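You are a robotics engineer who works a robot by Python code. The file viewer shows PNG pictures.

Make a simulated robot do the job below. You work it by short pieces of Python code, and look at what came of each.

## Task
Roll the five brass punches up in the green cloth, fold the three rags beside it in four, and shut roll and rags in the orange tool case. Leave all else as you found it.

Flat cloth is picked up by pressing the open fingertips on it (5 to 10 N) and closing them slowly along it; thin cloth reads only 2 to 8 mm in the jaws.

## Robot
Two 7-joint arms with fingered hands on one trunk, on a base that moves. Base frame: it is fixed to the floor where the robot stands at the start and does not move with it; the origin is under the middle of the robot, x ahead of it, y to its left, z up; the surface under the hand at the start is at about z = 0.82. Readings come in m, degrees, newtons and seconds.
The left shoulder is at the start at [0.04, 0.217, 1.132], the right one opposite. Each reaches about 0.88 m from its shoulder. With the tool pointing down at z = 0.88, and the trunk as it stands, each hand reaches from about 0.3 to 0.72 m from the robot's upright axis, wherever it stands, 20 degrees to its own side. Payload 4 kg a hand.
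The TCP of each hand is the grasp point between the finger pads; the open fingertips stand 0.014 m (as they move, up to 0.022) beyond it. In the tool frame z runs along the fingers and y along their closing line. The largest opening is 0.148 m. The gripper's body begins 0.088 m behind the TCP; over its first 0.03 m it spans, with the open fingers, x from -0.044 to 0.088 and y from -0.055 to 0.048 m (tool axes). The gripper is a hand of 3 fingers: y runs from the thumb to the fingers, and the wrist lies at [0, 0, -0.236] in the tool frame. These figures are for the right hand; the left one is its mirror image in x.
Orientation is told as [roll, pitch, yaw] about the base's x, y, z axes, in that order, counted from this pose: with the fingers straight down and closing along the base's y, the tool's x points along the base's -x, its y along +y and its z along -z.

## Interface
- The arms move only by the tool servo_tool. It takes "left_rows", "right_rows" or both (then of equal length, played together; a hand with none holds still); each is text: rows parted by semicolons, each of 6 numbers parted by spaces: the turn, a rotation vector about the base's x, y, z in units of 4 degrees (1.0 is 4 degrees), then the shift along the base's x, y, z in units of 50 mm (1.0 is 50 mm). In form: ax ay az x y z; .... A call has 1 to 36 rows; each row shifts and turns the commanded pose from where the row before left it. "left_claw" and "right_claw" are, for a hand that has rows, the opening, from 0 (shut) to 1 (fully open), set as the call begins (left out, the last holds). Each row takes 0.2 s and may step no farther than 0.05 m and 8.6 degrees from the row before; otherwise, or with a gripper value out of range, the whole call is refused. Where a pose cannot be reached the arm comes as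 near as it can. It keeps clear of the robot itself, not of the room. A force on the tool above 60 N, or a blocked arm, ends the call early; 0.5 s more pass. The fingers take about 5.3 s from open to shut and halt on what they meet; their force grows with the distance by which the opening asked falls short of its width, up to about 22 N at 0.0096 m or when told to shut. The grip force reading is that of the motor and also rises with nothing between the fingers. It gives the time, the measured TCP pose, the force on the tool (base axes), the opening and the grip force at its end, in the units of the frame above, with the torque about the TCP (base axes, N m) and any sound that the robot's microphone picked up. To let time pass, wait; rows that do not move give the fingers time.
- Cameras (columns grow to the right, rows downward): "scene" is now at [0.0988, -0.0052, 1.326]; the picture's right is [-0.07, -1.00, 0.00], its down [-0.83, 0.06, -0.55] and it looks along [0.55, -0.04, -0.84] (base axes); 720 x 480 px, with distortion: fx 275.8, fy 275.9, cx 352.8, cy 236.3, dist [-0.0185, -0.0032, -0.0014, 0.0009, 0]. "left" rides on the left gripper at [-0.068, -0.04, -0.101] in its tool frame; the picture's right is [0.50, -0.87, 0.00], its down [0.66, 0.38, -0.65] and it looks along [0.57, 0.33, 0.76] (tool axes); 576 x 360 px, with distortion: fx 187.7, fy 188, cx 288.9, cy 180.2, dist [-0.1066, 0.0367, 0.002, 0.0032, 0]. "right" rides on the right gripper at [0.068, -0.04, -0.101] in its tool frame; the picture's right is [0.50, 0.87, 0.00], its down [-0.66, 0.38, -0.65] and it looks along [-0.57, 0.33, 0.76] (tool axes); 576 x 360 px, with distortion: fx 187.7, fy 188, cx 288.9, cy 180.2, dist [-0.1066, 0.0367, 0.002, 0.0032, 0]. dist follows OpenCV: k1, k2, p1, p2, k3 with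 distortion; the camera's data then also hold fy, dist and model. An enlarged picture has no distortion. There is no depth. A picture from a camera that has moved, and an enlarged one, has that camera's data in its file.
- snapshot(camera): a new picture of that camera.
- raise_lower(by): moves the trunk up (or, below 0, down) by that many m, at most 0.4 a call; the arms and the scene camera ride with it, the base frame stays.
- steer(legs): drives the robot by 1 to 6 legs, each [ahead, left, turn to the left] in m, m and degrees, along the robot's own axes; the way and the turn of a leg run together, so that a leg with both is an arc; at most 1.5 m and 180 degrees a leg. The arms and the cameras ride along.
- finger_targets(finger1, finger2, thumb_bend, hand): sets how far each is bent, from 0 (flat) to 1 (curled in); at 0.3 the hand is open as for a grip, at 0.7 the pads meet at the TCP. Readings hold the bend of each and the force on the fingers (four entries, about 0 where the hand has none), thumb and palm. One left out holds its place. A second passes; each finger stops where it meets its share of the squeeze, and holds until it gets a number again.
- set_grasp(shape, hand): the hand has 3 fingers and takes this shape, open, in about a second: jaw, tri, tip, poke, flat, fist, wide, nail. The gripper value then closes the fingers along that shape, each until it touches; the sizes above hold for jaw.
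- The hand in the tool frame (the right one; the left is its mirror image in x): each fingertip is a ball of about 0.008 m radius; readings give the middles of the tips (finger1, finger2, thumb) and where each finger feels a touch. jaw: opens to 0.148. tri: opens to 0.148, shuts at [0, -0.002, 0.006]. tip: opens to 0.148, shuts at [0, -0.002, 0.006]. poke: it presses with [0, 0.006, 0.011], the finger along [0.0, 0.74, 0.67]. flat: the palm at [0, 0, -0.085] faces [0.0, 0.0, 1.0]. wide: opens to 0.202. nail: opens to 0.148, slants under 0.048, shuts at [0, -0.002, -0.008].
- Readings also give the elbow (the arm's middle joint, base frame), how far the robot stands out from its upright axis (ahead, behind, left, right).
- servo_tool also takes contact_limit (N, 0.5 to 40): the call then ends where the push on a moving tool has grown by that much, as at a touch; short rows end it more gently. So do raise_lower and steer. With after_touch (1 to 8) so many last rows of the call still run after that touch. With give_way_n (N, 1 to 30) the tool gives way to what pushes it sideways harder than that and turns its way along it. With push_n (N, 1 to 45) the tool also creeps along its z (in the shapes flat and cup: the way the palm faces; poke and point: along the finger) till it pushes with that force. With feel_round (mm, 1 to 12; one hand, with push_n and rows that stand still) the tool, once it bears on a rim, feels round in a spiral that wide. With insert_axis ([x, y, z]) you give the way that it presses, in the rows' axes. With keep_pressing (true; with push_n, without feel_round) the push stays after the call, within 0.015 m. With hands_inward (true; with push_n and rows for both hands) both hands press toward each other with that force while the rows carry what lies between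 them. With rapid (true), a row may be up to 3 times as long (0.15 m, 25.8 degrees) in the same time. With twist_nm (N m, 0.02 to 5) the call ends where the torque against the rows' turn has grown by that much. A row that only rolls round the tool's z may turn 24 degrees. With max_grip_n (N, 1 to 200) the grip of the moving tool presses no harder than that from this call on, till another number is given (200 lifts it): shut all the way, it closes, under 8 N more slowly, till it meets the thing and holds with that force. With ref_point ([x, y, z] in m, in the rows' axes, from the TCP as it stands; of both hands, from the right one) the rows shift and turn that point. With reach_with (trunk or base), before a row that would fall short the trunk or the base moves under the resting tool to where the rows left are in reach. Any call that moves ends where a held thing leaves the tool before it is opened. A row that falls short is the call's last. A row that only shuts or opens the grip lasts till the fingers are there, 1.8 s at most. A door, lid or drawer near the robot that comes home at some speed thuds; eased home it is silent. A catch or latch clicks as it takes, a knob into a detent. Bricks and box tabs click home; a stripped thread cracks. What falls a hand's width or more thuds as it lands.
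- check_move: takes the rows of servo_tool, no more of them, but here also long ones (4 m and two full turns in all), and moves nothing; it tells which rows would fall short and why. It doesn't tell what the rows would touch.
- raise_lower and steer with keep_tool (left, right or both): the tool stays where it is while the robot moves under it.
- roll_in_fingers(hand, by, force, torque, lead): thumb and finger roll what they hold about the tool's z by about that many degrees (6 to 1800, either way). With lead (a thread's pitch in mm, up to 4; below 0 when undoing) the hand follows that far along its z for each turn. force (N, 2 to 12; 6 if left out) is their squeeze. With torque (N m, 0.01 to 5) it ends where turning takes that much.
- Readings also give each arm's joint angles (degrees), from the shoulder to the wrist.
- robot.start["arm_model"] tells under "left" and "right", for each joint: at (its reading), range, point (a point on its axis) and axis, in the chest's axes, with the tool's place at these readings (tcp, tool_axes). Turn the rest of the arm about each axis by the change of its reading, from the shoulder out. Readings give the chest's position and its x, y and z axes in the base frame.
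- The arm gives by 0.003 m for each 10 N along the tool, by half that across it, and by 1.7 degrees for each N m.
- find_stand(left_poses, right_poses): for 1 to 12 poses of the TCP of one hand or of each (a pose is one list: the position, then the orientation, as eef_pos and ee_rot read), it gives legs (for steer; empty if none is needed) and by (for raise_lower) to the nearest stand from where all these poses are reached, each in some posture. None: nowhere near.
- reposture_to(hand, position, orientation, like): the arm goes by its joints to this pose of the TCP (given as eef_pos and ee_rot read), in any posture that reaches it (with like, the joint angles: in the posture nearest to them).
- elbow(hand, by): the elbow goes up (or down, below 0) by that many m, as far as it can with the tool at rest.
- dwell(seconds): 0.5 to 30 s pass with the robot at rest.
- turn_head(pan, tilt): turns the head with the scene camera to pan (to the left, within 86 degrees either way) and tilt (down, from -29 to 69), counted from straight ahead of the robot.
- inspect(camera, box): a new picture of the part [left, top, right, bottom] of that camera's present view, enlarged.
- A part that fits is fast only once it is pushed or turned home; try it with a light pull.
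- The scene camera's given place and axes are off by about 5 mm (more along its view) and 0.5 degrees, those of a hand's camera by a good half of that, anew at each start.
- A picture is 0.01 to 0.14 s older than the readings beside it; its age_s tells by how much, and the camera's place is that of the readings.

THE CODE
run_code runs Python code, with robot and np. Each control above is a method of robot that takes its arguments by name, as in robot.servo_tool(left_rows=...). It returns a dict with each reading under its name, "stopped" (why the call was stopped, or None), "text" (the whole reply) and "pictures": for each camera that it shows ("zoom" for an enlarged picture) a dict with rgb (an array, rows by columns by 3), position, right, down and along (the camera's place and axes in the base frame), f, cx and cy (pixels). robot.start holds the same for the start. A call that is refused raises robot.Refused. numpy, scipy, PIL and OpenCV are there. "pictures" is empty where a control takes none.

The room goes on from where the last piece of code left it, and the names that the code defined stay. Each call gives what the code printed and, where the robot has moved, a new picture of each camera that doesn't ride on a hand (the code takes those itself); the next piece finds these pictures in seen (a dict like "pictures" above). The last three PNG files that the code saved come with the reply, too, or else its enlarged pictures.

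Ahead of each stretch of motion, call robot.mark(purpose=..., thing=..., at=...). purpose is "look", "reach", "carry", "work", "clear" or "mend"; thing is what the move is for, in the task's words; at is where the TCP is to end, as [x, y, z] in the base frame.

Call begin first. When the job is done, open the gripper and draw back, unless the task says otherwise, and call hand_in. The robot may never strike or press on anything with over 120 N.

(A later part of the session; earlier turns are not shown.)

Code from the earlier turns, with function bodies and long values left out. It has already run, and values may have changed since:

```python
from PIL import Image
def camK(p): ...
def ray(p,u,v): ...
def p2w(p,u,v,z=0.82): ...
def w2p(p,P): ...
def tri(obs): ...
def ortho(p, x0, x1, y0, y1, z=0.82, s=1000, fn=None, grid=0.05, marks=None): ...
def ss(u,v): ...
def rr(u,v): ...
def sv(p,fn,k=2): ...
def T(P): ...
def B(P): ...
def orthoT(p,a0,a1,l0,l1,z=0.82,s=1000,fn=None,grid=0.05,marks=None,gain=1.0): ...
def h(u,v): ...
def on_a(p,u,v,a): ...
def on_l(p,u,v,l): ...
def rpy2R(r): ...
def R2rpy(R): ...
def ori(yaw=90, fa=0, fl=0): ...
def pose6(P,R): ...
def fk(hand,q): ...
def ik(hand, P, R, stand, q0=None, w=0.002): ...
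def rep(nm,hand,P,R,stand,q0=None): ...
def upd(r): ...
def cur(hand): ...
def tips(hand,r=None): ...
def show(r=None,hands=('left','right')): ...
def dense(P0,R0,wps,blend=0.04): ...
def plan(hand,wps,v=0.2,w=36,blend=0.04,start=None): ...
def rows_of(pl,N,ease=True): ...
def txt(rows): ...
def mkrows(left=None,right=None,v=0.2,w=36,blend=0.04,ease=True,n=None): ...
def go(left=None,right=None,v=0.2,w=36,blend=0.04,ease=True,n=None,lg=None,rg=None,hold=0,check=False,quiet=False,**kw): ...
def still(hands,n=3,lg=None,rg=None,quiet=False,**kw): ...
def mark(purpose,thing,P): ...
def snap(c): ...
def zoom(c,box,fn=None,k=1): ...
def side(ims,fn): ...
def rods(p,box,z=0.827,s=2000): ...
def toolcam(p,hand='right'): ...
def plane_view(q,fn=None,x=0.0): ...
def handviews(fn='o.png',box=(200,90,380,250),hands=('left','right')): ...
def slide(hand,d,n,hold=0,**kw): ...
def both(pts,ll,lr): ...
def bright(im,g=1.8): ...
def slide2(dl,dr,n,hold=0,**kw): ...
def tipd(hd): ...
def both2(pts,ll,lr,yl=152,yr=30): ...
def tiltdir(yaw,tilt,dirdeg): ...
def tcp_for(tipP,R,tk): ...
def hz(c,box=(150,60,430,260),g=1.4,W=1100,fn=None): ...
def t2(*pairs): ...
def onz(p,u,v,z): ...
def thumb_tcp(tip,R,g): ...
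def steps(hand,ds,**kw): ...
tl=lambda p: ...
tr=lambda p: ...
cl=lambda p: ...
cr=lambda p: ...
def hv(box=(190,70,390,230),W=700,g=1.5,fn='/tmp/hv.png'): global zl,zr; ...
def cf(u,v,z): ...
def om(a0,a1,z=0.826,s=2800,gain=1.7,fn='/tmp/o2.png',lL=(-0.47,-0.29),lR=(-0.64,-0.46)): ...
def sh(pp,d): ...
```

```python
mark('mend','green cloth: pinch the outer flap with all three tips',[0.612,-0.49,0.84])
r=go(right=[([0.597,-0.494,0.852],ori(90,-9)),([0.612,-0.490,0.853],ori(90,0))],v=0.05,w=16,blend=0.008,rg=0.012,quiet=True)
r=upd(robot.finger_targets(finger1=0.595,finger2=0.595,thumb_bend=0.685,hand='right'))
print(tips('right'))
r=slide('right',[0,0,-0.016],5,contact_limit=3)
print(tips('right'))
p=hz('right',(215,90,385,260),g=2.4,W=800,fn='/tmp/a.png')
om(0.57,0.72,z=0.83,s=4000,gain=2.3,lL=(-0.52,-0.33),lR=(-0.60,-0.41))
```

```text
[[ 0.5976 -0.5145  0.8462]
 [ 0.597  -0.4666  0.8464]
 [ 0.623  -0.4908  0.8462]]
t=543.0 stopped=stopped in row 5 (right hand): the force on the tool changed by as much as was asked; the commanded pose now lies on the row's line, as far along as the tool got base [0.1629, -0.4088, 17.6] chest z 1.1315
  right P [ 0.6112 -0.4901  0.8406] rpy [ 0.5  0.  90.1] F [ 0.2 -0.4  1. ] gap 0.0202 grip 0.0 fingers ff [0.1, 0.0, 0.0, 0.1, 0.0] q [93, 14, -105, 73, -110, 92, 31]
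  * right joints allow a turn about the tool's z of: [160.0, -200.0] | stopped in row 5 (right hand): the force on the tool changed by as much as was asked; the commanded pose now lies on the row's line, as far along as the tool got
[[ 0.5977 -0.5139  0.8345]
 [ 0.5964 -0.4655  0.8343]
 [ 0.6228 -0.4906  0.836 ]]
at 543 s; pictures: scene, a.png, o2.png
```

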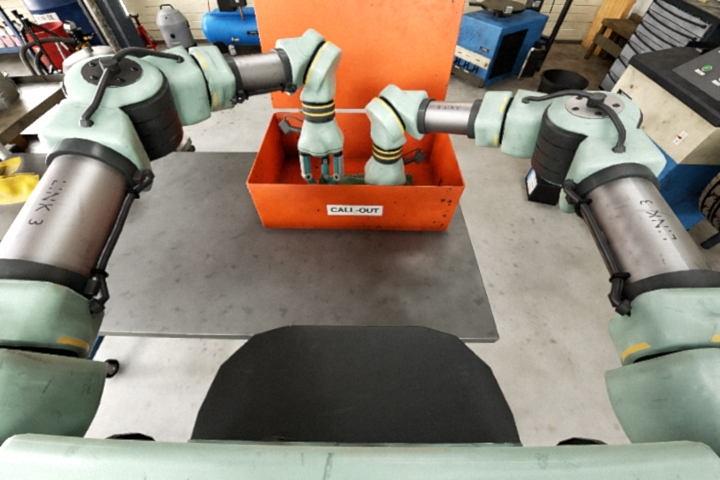

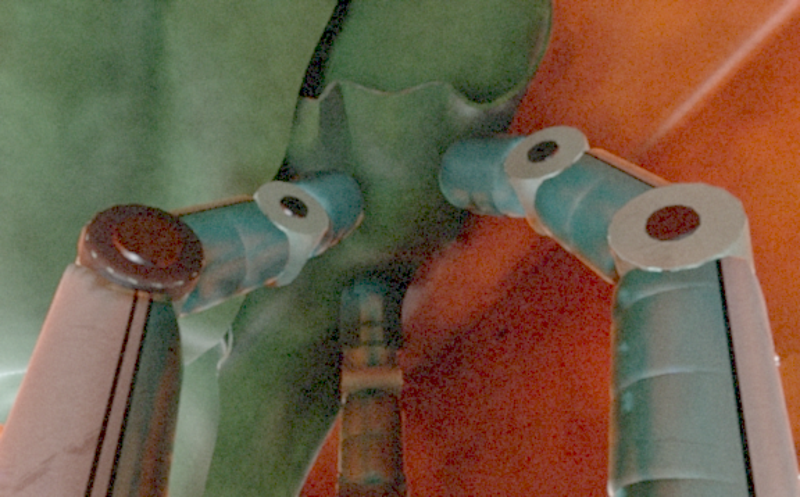

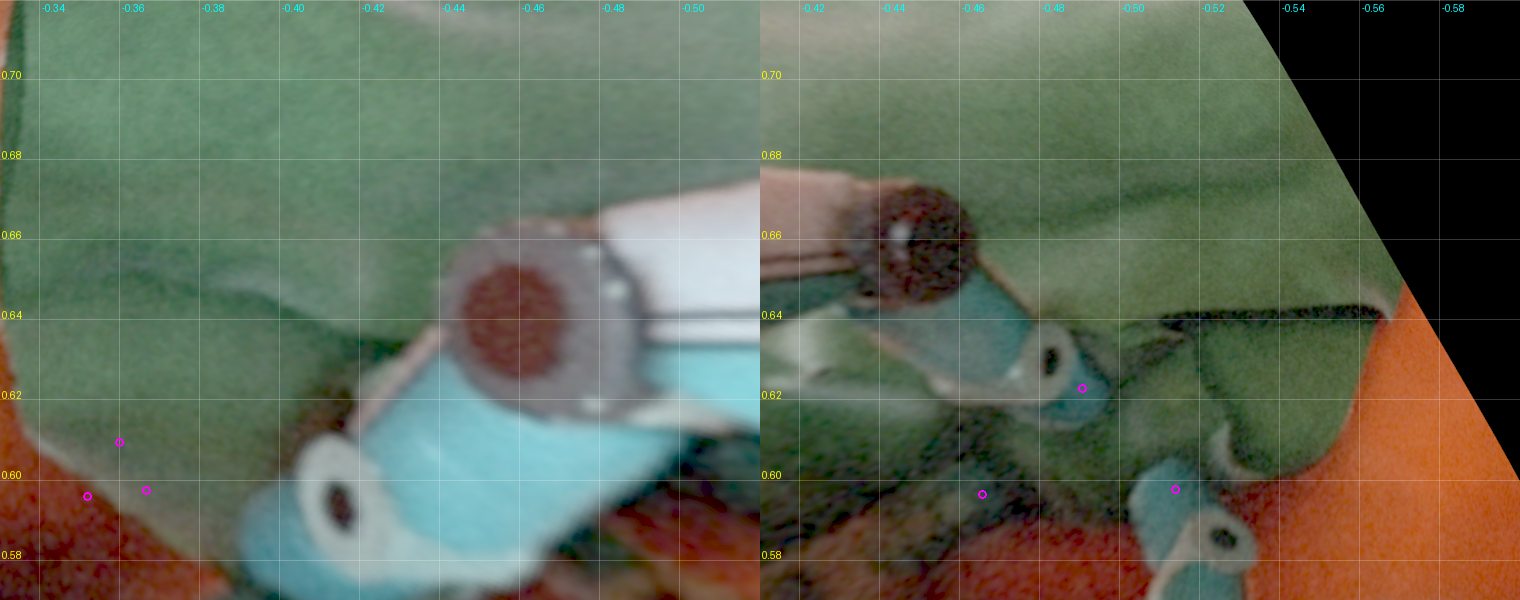

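```python
r=still('right',3,push_n=7,quiet=True)
r=slide('right',[0.002,0.002,0],7,hold=1,right_claw=0,push_n=7)
tipd('right'); print(tips('right'))
p=hz('right',(215,90,385,260),g=2.4,W=800,fn='/tmp/a.png')
```

```text
t=547.5 stopped=None base [0.1629, -0.4089, 17.6] chest z 1.1316
  right P [ 0.614  -0.4879  0.8403] rpy [ 0.3  0.  90. ] F [ 0.5 -2.   7.7] gap 0.0 grip 21.6 jaw ff [0.0, 0.1, 0.0, 0.1, 0.0] q [92, 13, -105, 72, -110, 92, 31]
  * right joints allow a turn about the tool's z of: [160.0, -200.0]
right tip dist [0.0242, 0.0147, 0.0142] mid [ 0.6085 -0.4881  0.8346]
[[ 0.6056 -0.5002  0.8349]
 [ 0.6062 -0.476   0.8344]
 [ 0.6137 -0.488   0.8344]]
at 548 s; pictures: scene, a.png
```

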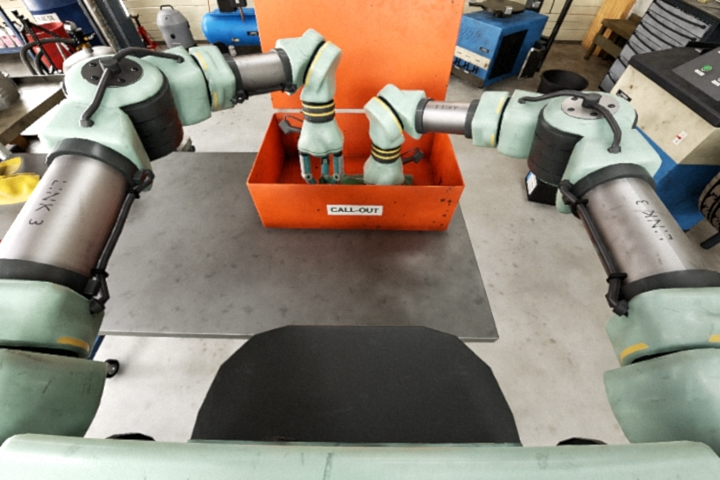

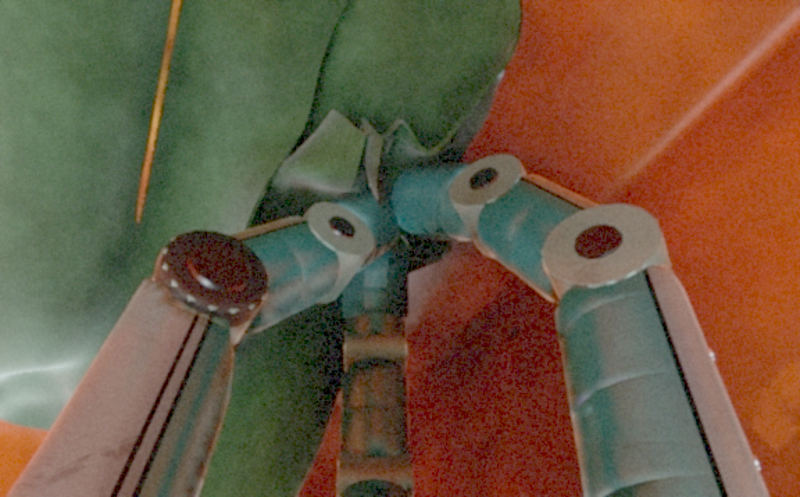

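```python
mark('work','green cloth: raise the outer flap',[0.612,-0.525,0.895])
r=go(left=[([0.612,-0.368,0.905],ori(90,-4))],right=[([0.610,-0.497,0.862],ori(90,-2)),([0.612,-0.525,0.895],ori(90,-3))],v=0.06,w=12,blend=0.015,hold=1)
tipd('right'); tipd('left')
hv((130,30,450,270),850,1.9,'/tmp/hv.png')
om(0.57,0.77,z=0.835,s=3000,gain=2.1,lL=(-0.58,-0.31),lR=(-0.63,-0.36))
```

```text
t=549.7 stopped=None base [0.1629, -0.4088, 17.6] chest z 1.1316
  left P [ 0.6116 -0.368   0.905 ] rpy [ 4.  -0.2 89.9] F [-0.2  1.1  1.2] gap 0.0 grip 22.1 jaw ff [0.1, 0.0, 0.0, 0.1, 0.1] q [98, 12, -104, 68, -107, 102, 21]
  right P [ 0.6116 -0.525   0.8913] rpy [ 3.2 -0.1 90. ] F [ 0.3  0.2 -0.3] gap 0.0 grip 21.8 jaw ff [0.0, 0.1, 0.0, 0.1, 0.0] q [98, 18, -106, 73, -106, 98, 24]
  * left joints allow a turn about the tool's z of: [190.0, -170.0] | right joints allow a turn about the tool's z of: [170.0, -190.0]
  wall 13s rows 9
right tip dist [0.0242, 0.0147, 0.0142] mid [ 0.6058 -0.5251  0.8859]
left tip dist [0.0149, 0.0158, 0.0138] mid [ 0.6096 -0.3679  0.8974]
at 550 s; pictures: scene, hv.png, o2.png
```

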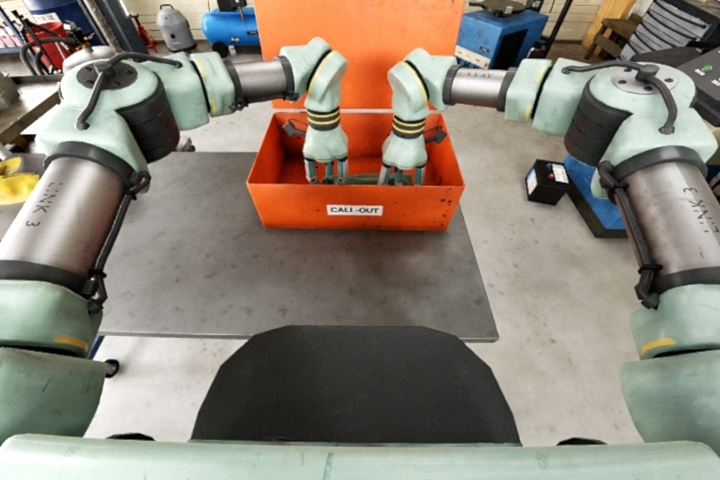

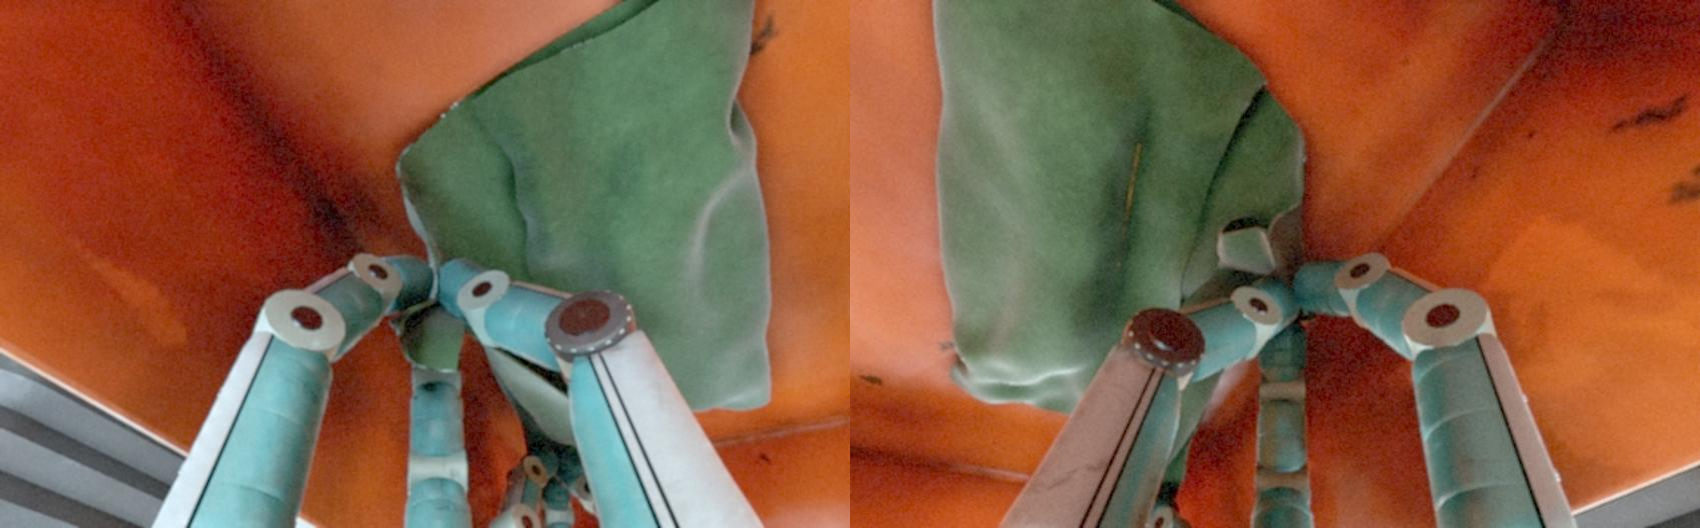

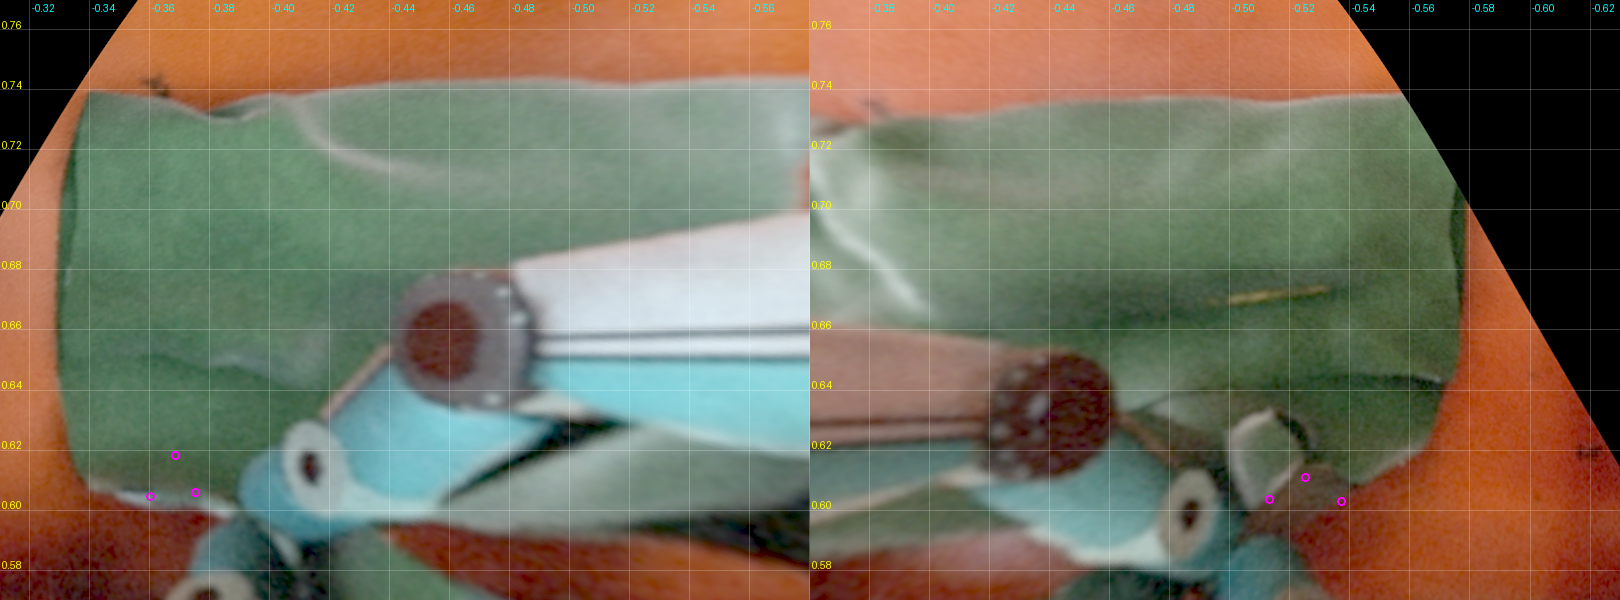

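```python
mark('work','green cloth: wind the outer flap round the punches',[0.753,-0.535,0.862])
L=[([0.665,-0.368,0.908],ori(90,5)),([0.725,-0.370,0.905],ori(90,14)),([0.755,-0.372,0.885],ori(90,19)),([0.762,-0.372,0.858],ori(90,20))]
R_=[([0.665,-0.532,0.902],ori(90,5)),([0.720,-0.536,0.902],ori(90,14)),([0.746,-0.537,0.887],ori(90,18)),([0.754,-0.537,0.864],ori(90,19))]
go(left=L,right=R_,check=True)
r=go(left=L,right=R_,v=0.08,w=16,blend=0.02,hold=1)
hv((130,30,450,270),850,1.9,'/tmp/hv.png')
om(0.60,0.83,z=0.84,s=3000,gain=2.1,lL=(-0.58,-0.31),lR=(-0.63,-0.36))
z2=zoom('scene',[310,140,425,192],'/tmp/z2.png')
```

```text
check 7 every row is in reach
left fingertips at the last pose, as now bent (base frame): [[0.832, -0.129, 0.848], [0.838, -0.143, 0.849], [0.846, -0.133, 0.854]]
right fingertips at the last pose, as now bent (base frame): [[0.875, -0.309, 0.856], [0.868, -0.286, 0.856], [0.879, -0.295, 0.859]]
t=552.7 stopped=None base [0.1629, -0.4088, 17.6] chest z 1.1316
  left P [ 0.763  -0.3722  0.8585] rpy [-19.9   0.1  89.9] F [ 0.8 -0.2  1. ] gap 0.0 grip 22.0 jaw ff [0.1, 0.0, 0.0, 0.0, 0.0] q [89, 2, -102, 41, -116, 78, 19]
  right P [ 0.7544 -0.5366  0.8643] rpy [-19.1   0.3  90.1] F [0.1 1.6 1.2] gap 0.0 grip 22.1 jaw ff [0.1, 0.0, 0.0, 0.0, 0.0] q [92, 12, -104, 52, -116, 77, 22]
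  * left joints allow a turn about the tool's z of: [190.0, -160.0] | right joints allow a turn about the tool's z of: [170.0, -190.0]
  wall 22s rows 14
at 553 s; pictures: scene, hv.png, o2.png, z2.png
```

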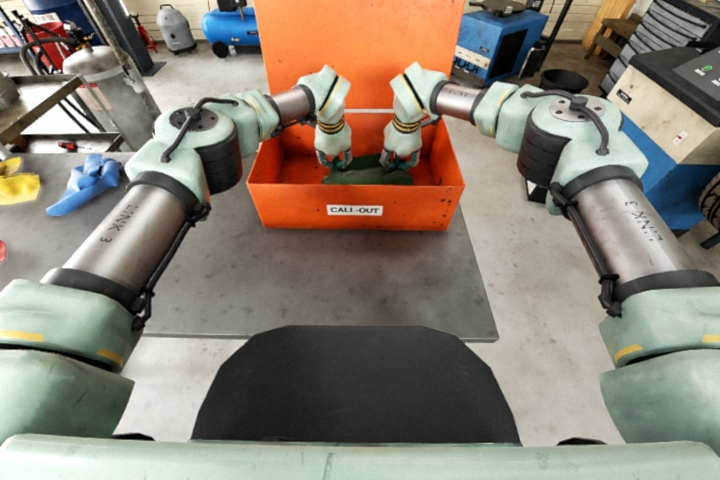

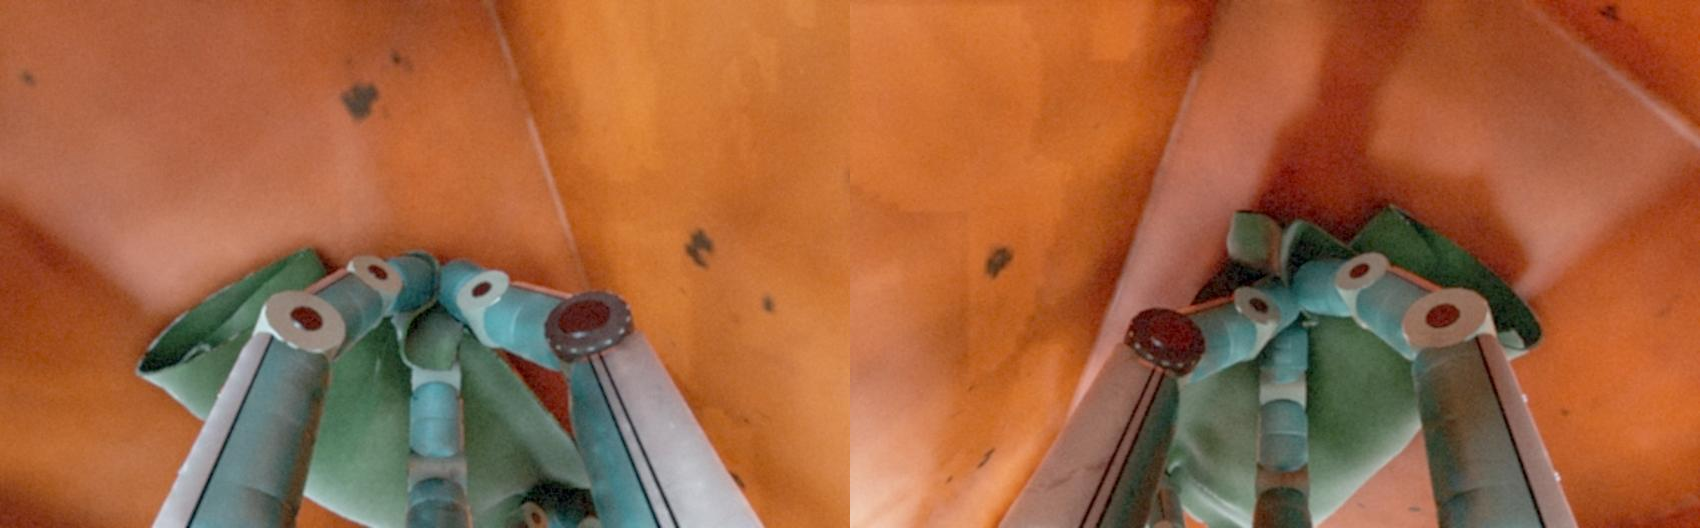

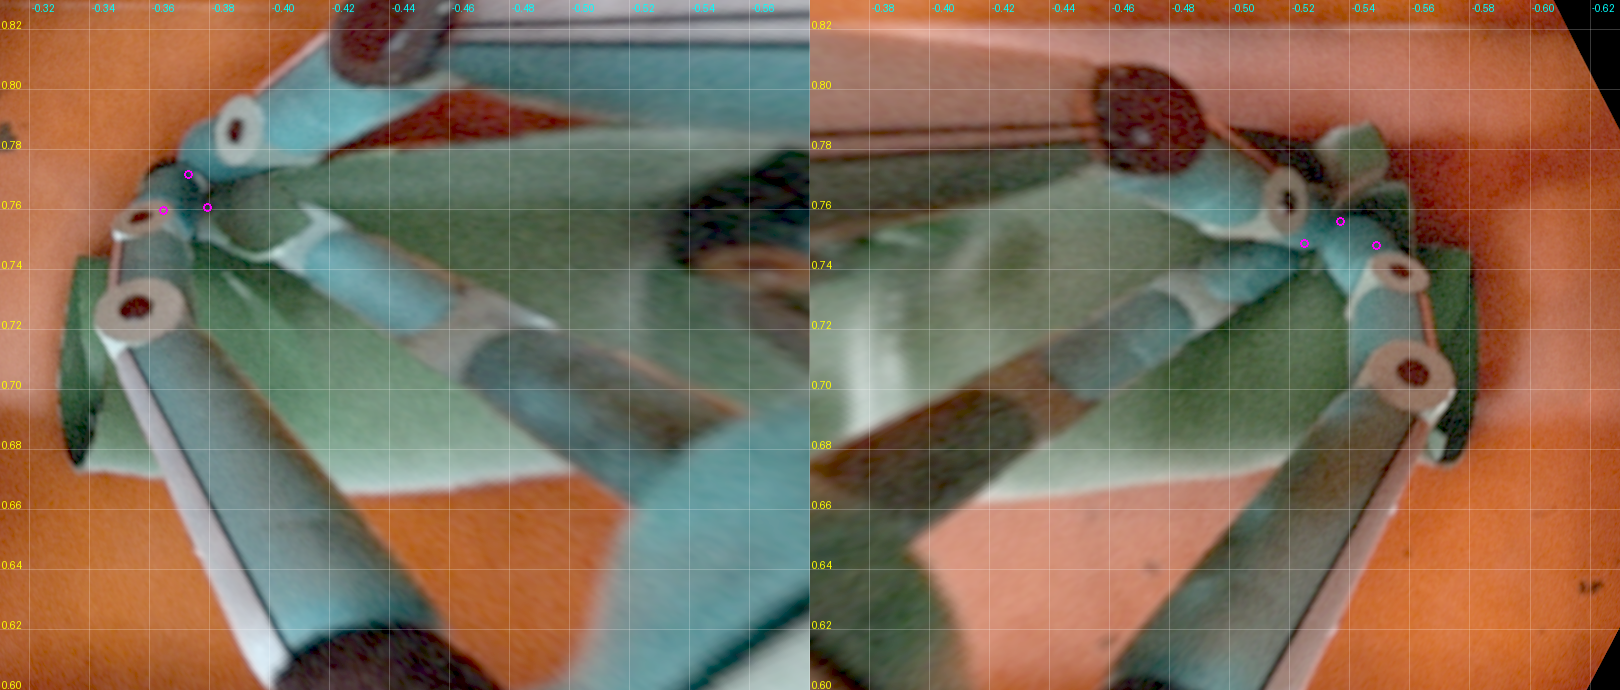

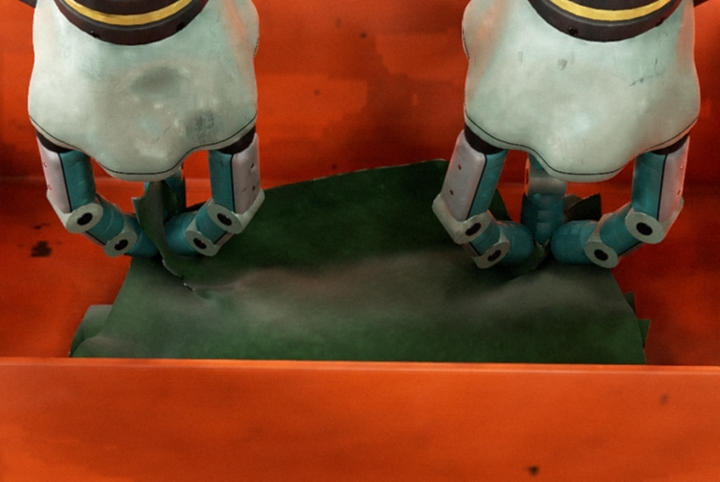

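```python
mark('work','green cloth: stroke the edge down the far side',[0.785,-0.537,0.848])
r=still(('left','right'),2,lg=0.009,rg=0.012,quiet=True)
L=[([0.772,-0.372,0.847],ori(90,23)),([0.786,-0.372,0.846],ori(90,26))]
R_=[([0.768,-0.537,0.851],ori(90,22)),([0.786,-0.537,0.848],ori(90,26))]
r=go(left=L,right=R_,v=0.04,w=10,blend=0.01,quiet=True)
mark('clear','roll',[0.74,-0.55,0.95])
r=go(left=[([0.785,-0.368,0.88],ori(90,26)),([0.74,-0.35,0.95],ori(90,18))],right=[([0.785,-0.54,0.88],ori(90,26)),([0.74,-0.55,0.95],ori(90,18))],v=0.12,w=20,lg=0.03,rg=0.03,hold=1)
hv((130,30,450,270),850,1.9,'/tmp/hv.png')
om(0.60,0.83,z=0.84,s=3000,gain=2.1,lL=(-0.58,-0.31),lR=(-0.63,-0.36))
z2=zoom('scene',[310,140,425,192],'/tmp/z2.png')
```

```text
t=559.6 stopped=None base [0.1629, -0.4088, 17.6] chest z 1.1316
  left P [ 0.7396 -0.3497  0.9498] rpy [-18.4   0.   90.1] F [1.  0.9 0.4] gap 0.0277 grip 0.1 jaw ff [0.0, 0.0, 0.0, 0.1, 0.1] q [100, 9, -103, 54, -114, 87, 20]
  right P [ 0.7396 -0.5497  0.9498] rpy [-18.1  -0.2  89.7] F [ 1.2  0.1 -0.3] gap 0.0294 grip 0.1 jaw ff [0.1, 0.1, 0.0, 0.0, 0.0] q [101, 15, -104, 59, -113, 86, 20]
  * left joints allow a turn about the tool's z of: [190.0, -160.0] | right joints allow a turn about the tool's z of: [160.0, -190.0]
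  wall 10s rows 8
at 560 s; pictures: scene, hv.png, o2.png, z2.png
```

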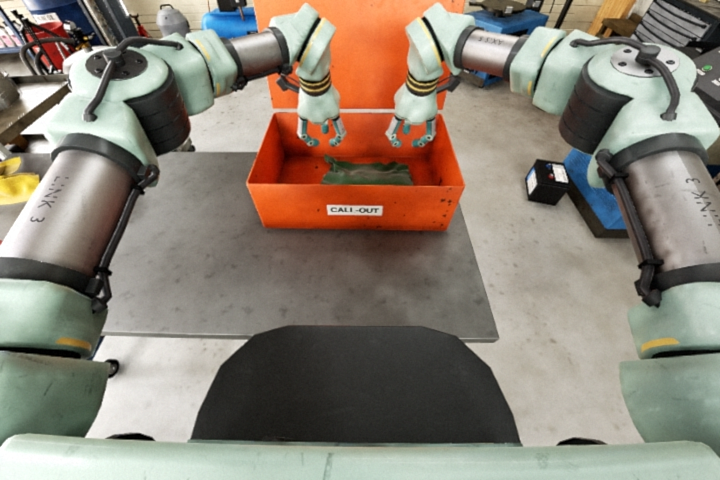

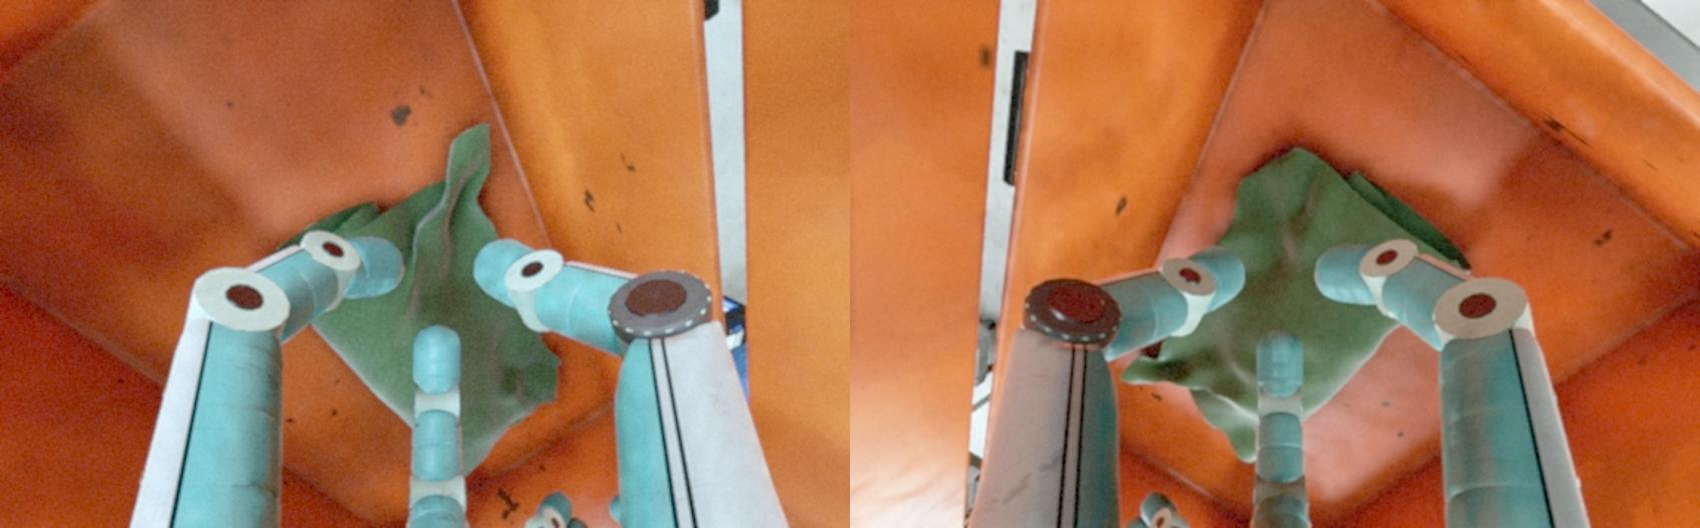

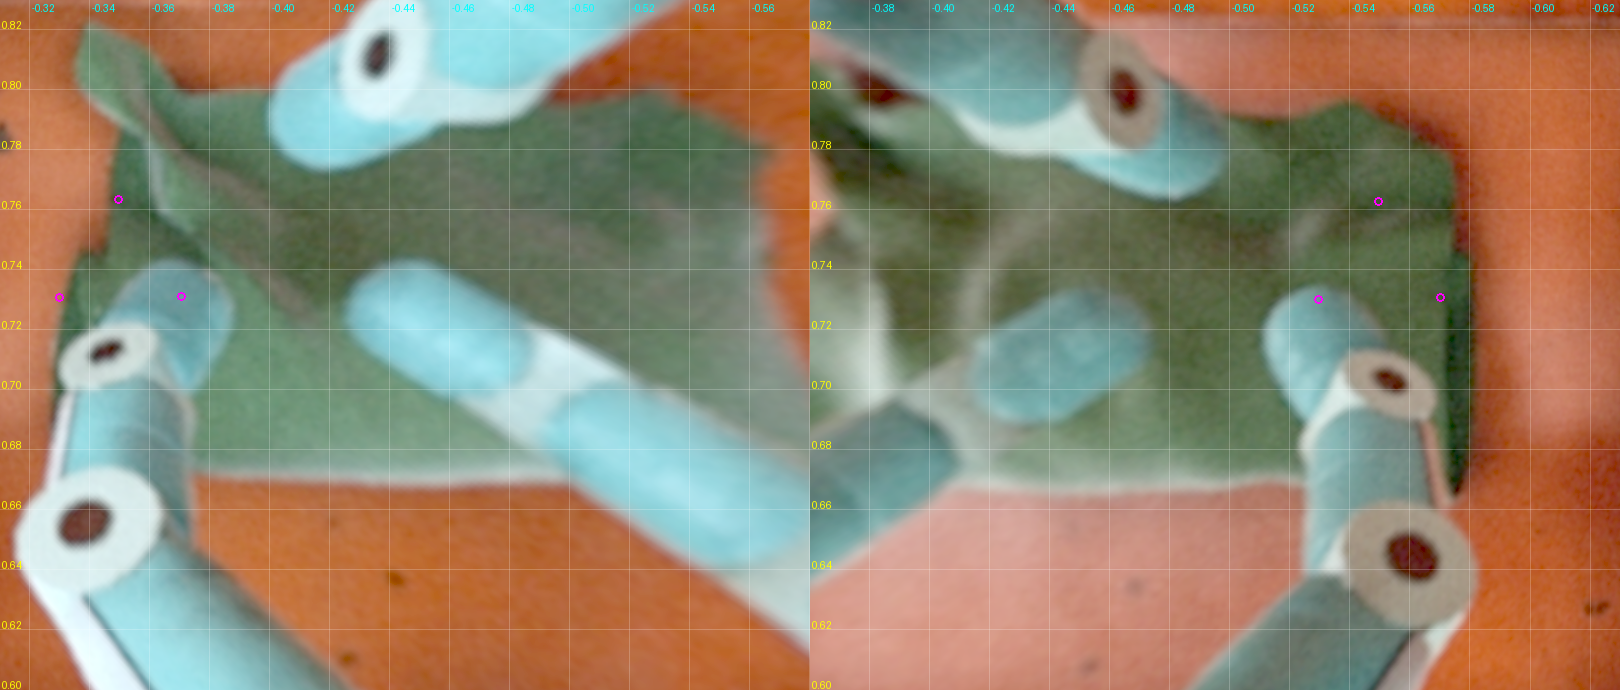

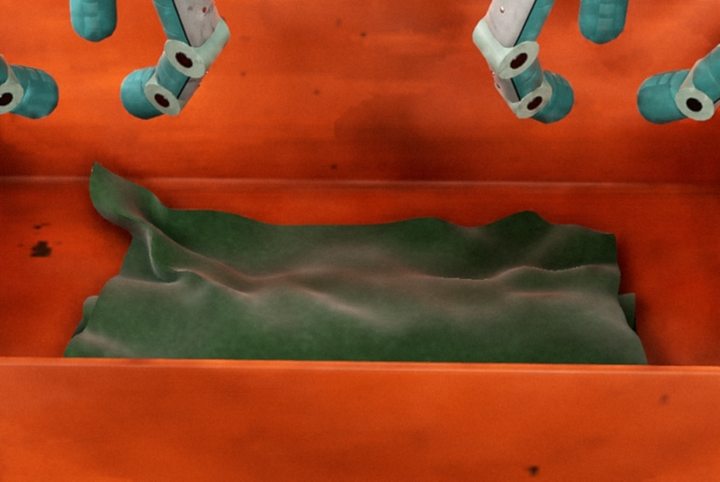

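```python
mark('reach','roll',[0.744,-0.468,0.87])
r=go(left=[([0.70,-0.30,0.975],ori(90,10))],right=[([0.743,-0.475,0.905],ori(90,16)),([0.744,-0.468,0.872],ori(90,15))],v=0.12,w=20,rg=0.05,quiet=True)
print(tips('right'))
r=slide('right',[0,0,-0.02],8,contact_limit=3)
print(tips('right'))
hv((130,30,450,270),850,1.9,'/tmp/hv.png')
om(0.60,0.83,z=0.835,s=3000,gain=2.1,lL=(-0.58,-0.31),lR=(-0.63,-0.36))
z2=zoom('scene',[310,140,425,192],'/tmp/z2.png')
```

```text
[[ 0.7294 -0.4962  0.8619]
 [ 0.7287 -0.4399  0.8612]
 [ 0.7785 -0.4679  0.8754]]
t=564.0 stopped=stopped in row 7 (right hand): the force on the tool changed by as much as was asked; the commanded pose now lies on the row's line, as far along as the tool got base [0.1629, -0.4088, 17.6] chest z 1.1315
  right P [ 0.7442 -0.4683  0.8616] rpy [-14.8   0.5  90.1] F [1.3 0.  1.4] gap 0.0494 grip 0.1 jaw ff [0.0, 0.1, 0.1, 0.0, 0.1] q [91, 0, -105, 39, -112, 83, 17]
  * right joints allow a turn about the tool's z of: [160.0, -190.0] | stopped in row 7 (right hand): the force on the tool changed by as much as was asked; the commanded pose now lies on the row's line, as far along as the tool got
[[ 0.7299 -0.496   0.8514]
 [ 0.7291 -0.4403  0.8517]
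 [ 0.7787 -0.4677  0.8651]]
at 564 s; pictures: scene, hv.png, o2.png, z2.png
```

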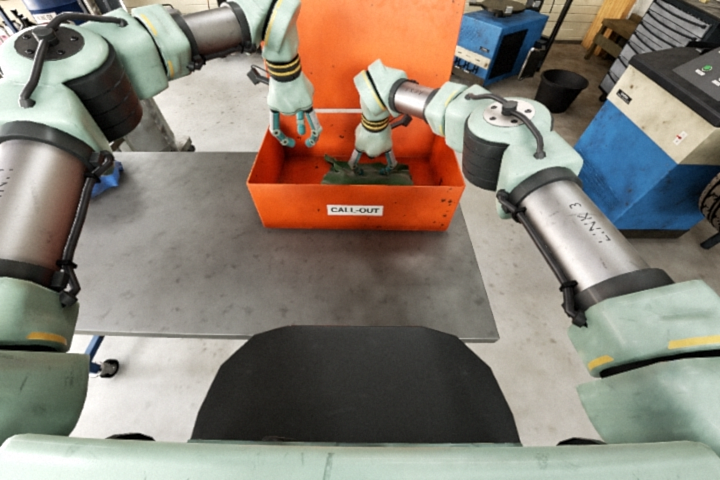

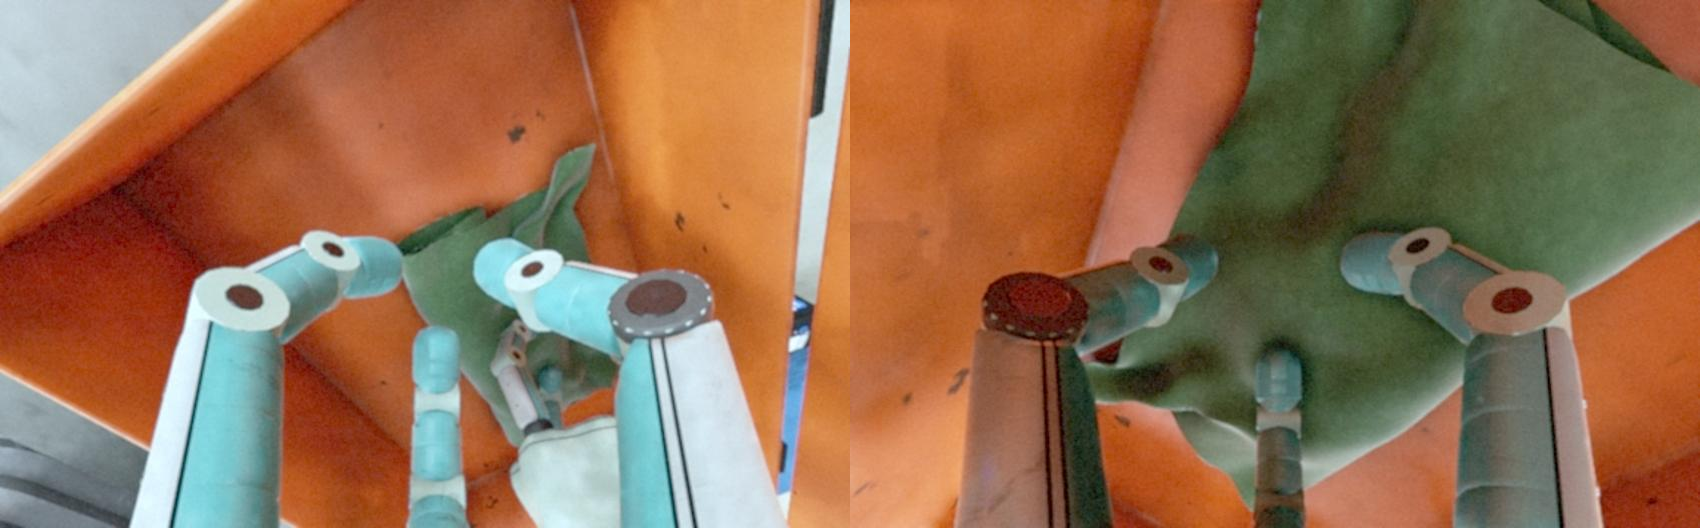

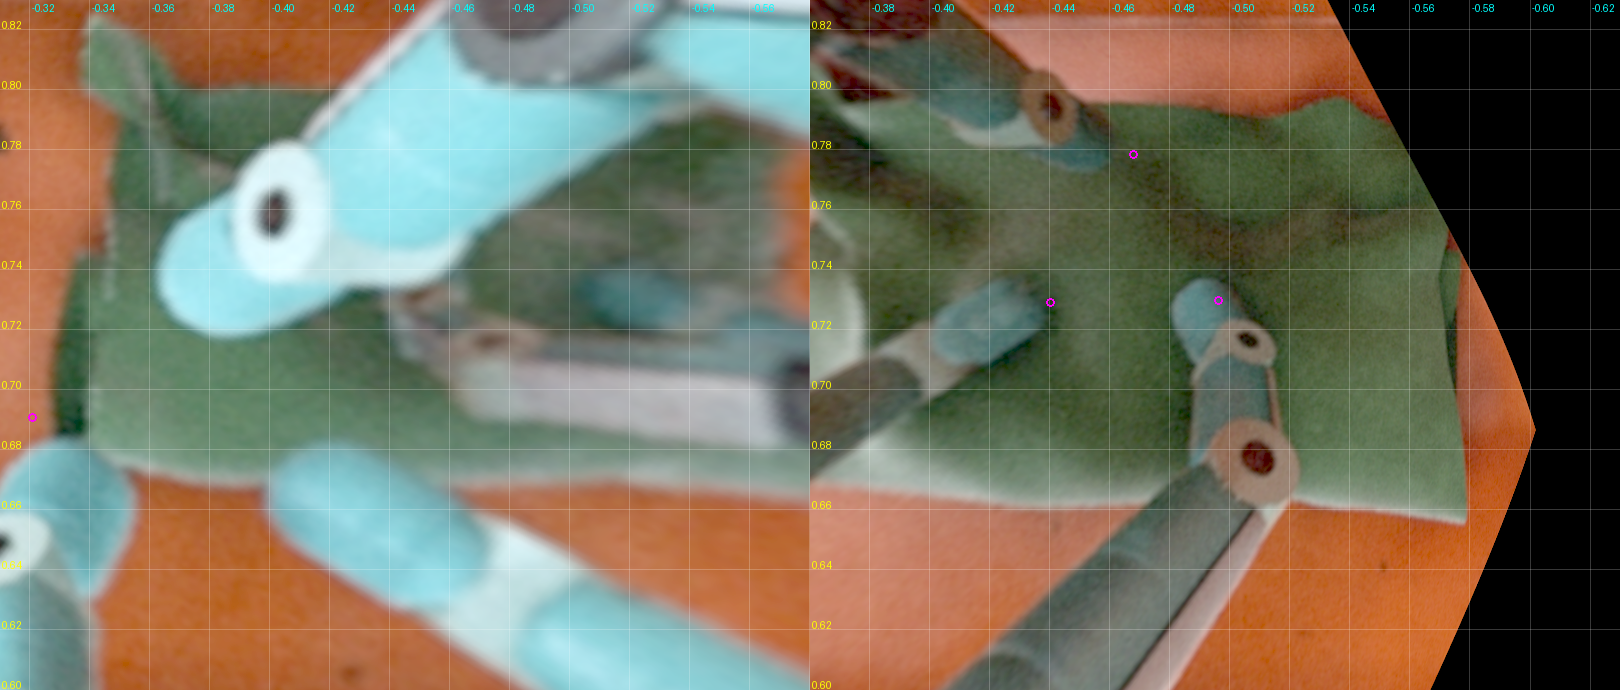

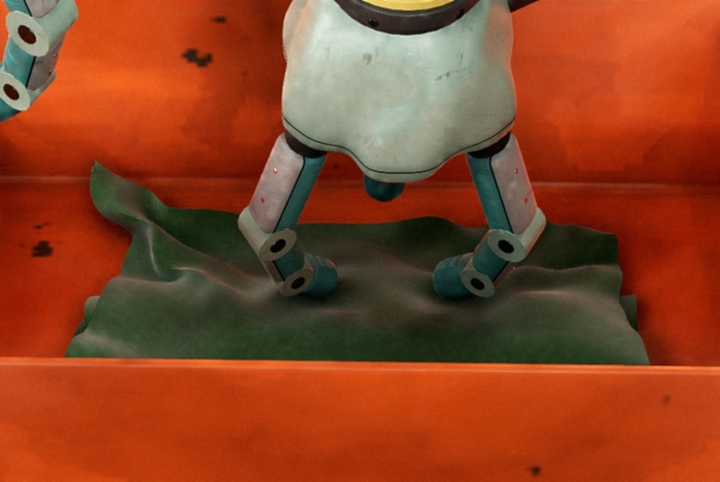

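```python
mark('work','roll: roll it on to wind up the loose end',[0.704,-0.468,0.862])
r=slide('right',[-0.04,0,0],10,hold=1,push_n=3.5)
print(tips('right'))
hv((130,30,450,270),850,1.9,'/tmp/hv.png')
om(0.60,0.83,z=0.835,s=3000,gain=2.1,lL=(-0.58,-0.31),lR=(-0.63,-0.36))
z2=zoom('scene',[310,140,425,192],'/tmp/z2.png')
```

```text
t=566.5 stopped=None base [0.1629, -0.4088, 17.6] chest z 1.1316
  right P [ 0.7063 -0.4695  0.8592] rpy [-15.1   0.4  90.1] F [4.9 0.7 6.9] gap 0.0492 grip 0.1 jaw ff [0.0, 0.0, 0.1, 0.0, 0.1] q [93, 7, -106, 59, -116, 82, 31]
  * right joints allow a turn about the tool's z of: [160.0, -200.0]
[[ 0.6921 -0.4972  0.8489]
 [ 0.6925 -0.4421  0.8495]
 [ 0.7408 -0.4689  0.8629]]
at 567 s; pictures: scene, hv.png, o2.png, z2.png
```

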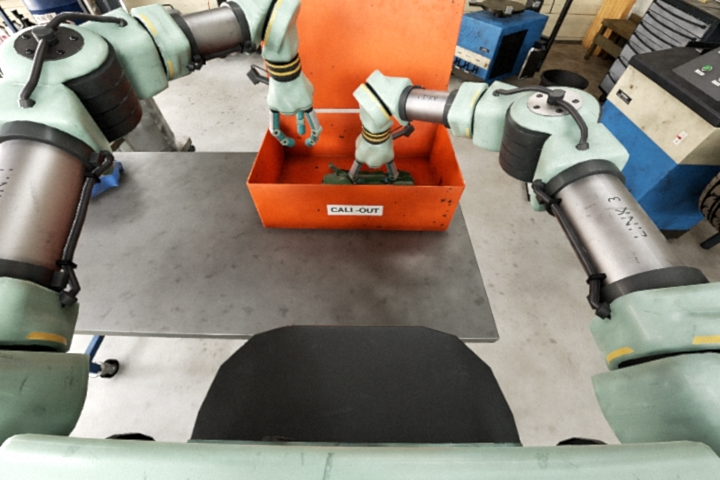

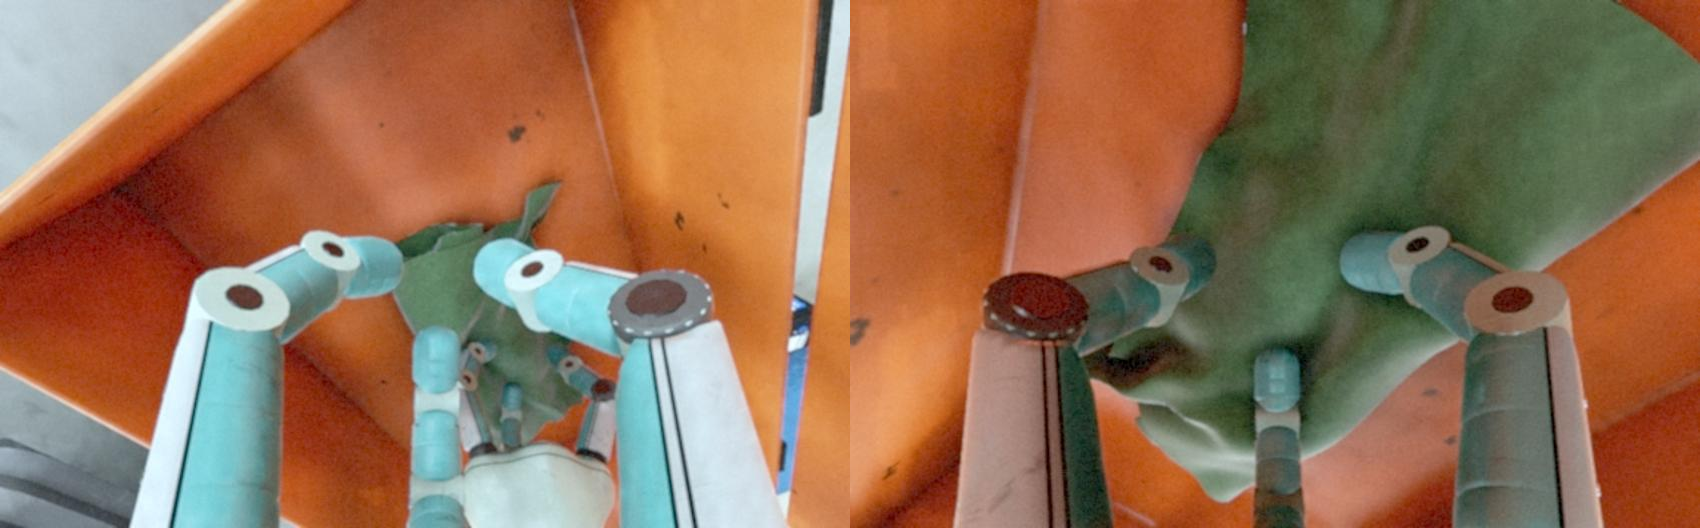

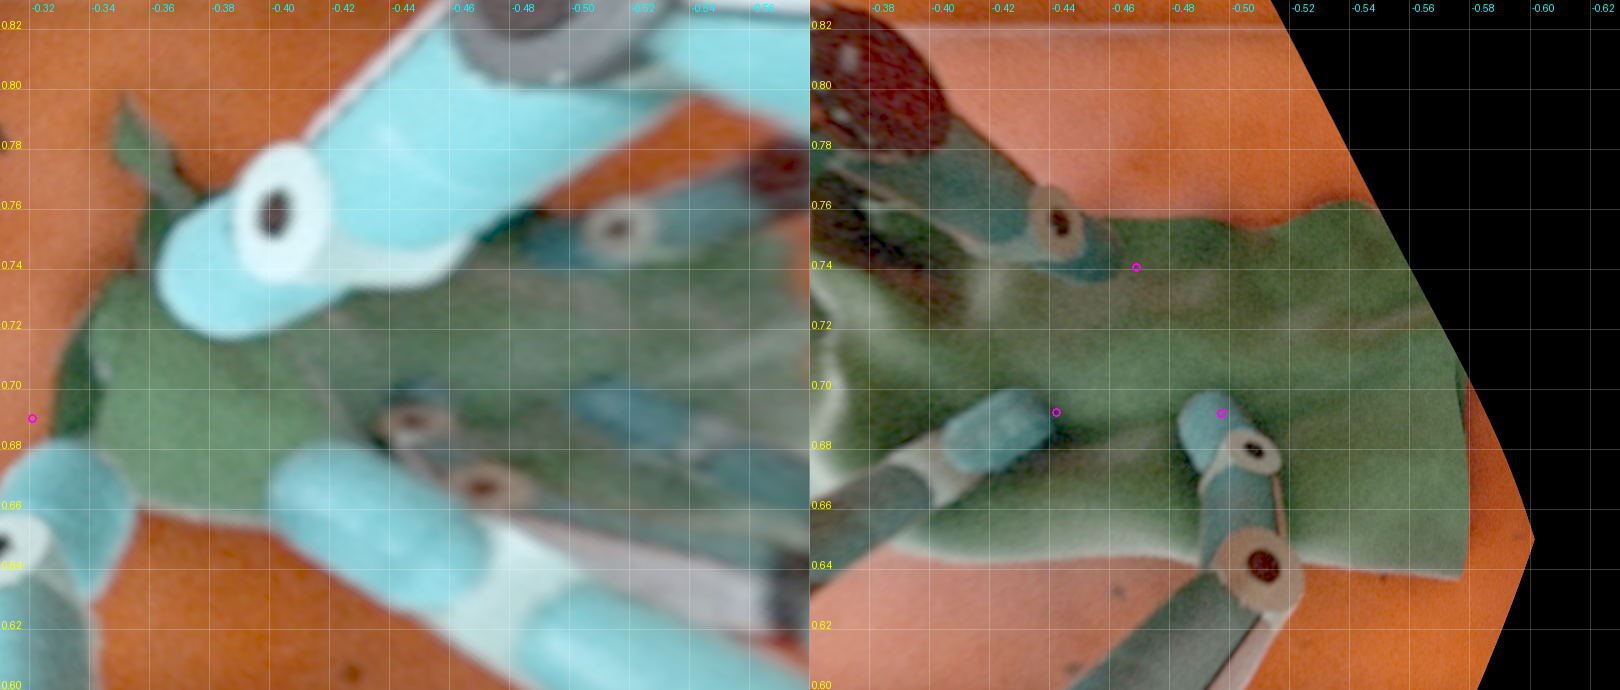

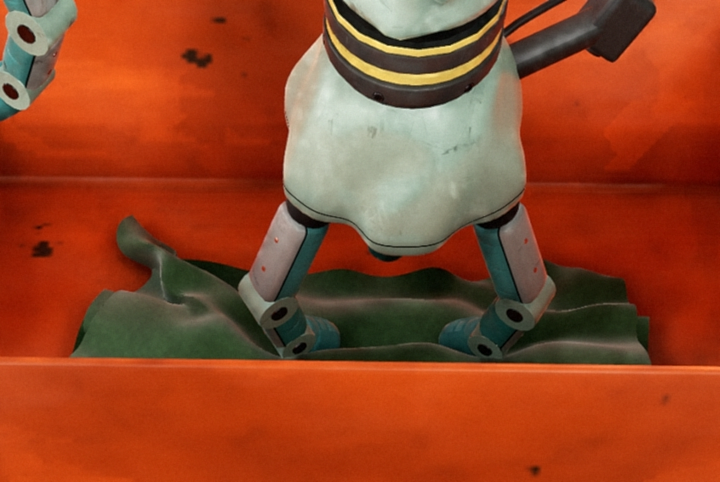

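```python
mark('work','roll: roll it on to wind up the loose end',[0.652,-0.468,0.86])
P0,R0=cur('right')
r=go(right=[([0.652,P0[1],P0[2]],ori(90,12))],n=13,ease=False,hold=1,push_n=3.5)
print(tips('right'))
hv((130,30,450,270),850,1.9,'/tmp/hv.png')
om(0.57,0.80,z=0.835,s=3000,gain=2.1,lL=(-0.58,-0.31),lR=(-0.63,-0.36))
z2=zoom('scene',[310,140,425,192],'/tmp/z2.png')
```

```text
t=569.9 stopped=None base [0.1629, -0.4088, 17.6] chest z 1.1316
  right P [ 0.6518 -0.4691  0.859 ] rpy [-12.2  -0.1  89.9] F [4.3 0.5 6. ] gap 0.0497 grip 0.0 jaw ff [0.1, 0.0, 0.1, 0.1, 0.1] q [95, 12, -106, 75, -117, 84, 41]
  * right joints allow a turn about the tool's z of: [150.0, -210.0]
  wall 30s rows 14
[[ 0.6364 -0.497   0.8495]
 [ 0.6365 -0.4409  0.8494]
 [ 0.6864 -0.4687  0.861 ]]
at 570 s; pictures: scene, hv.png, o2.png, z2.png
```

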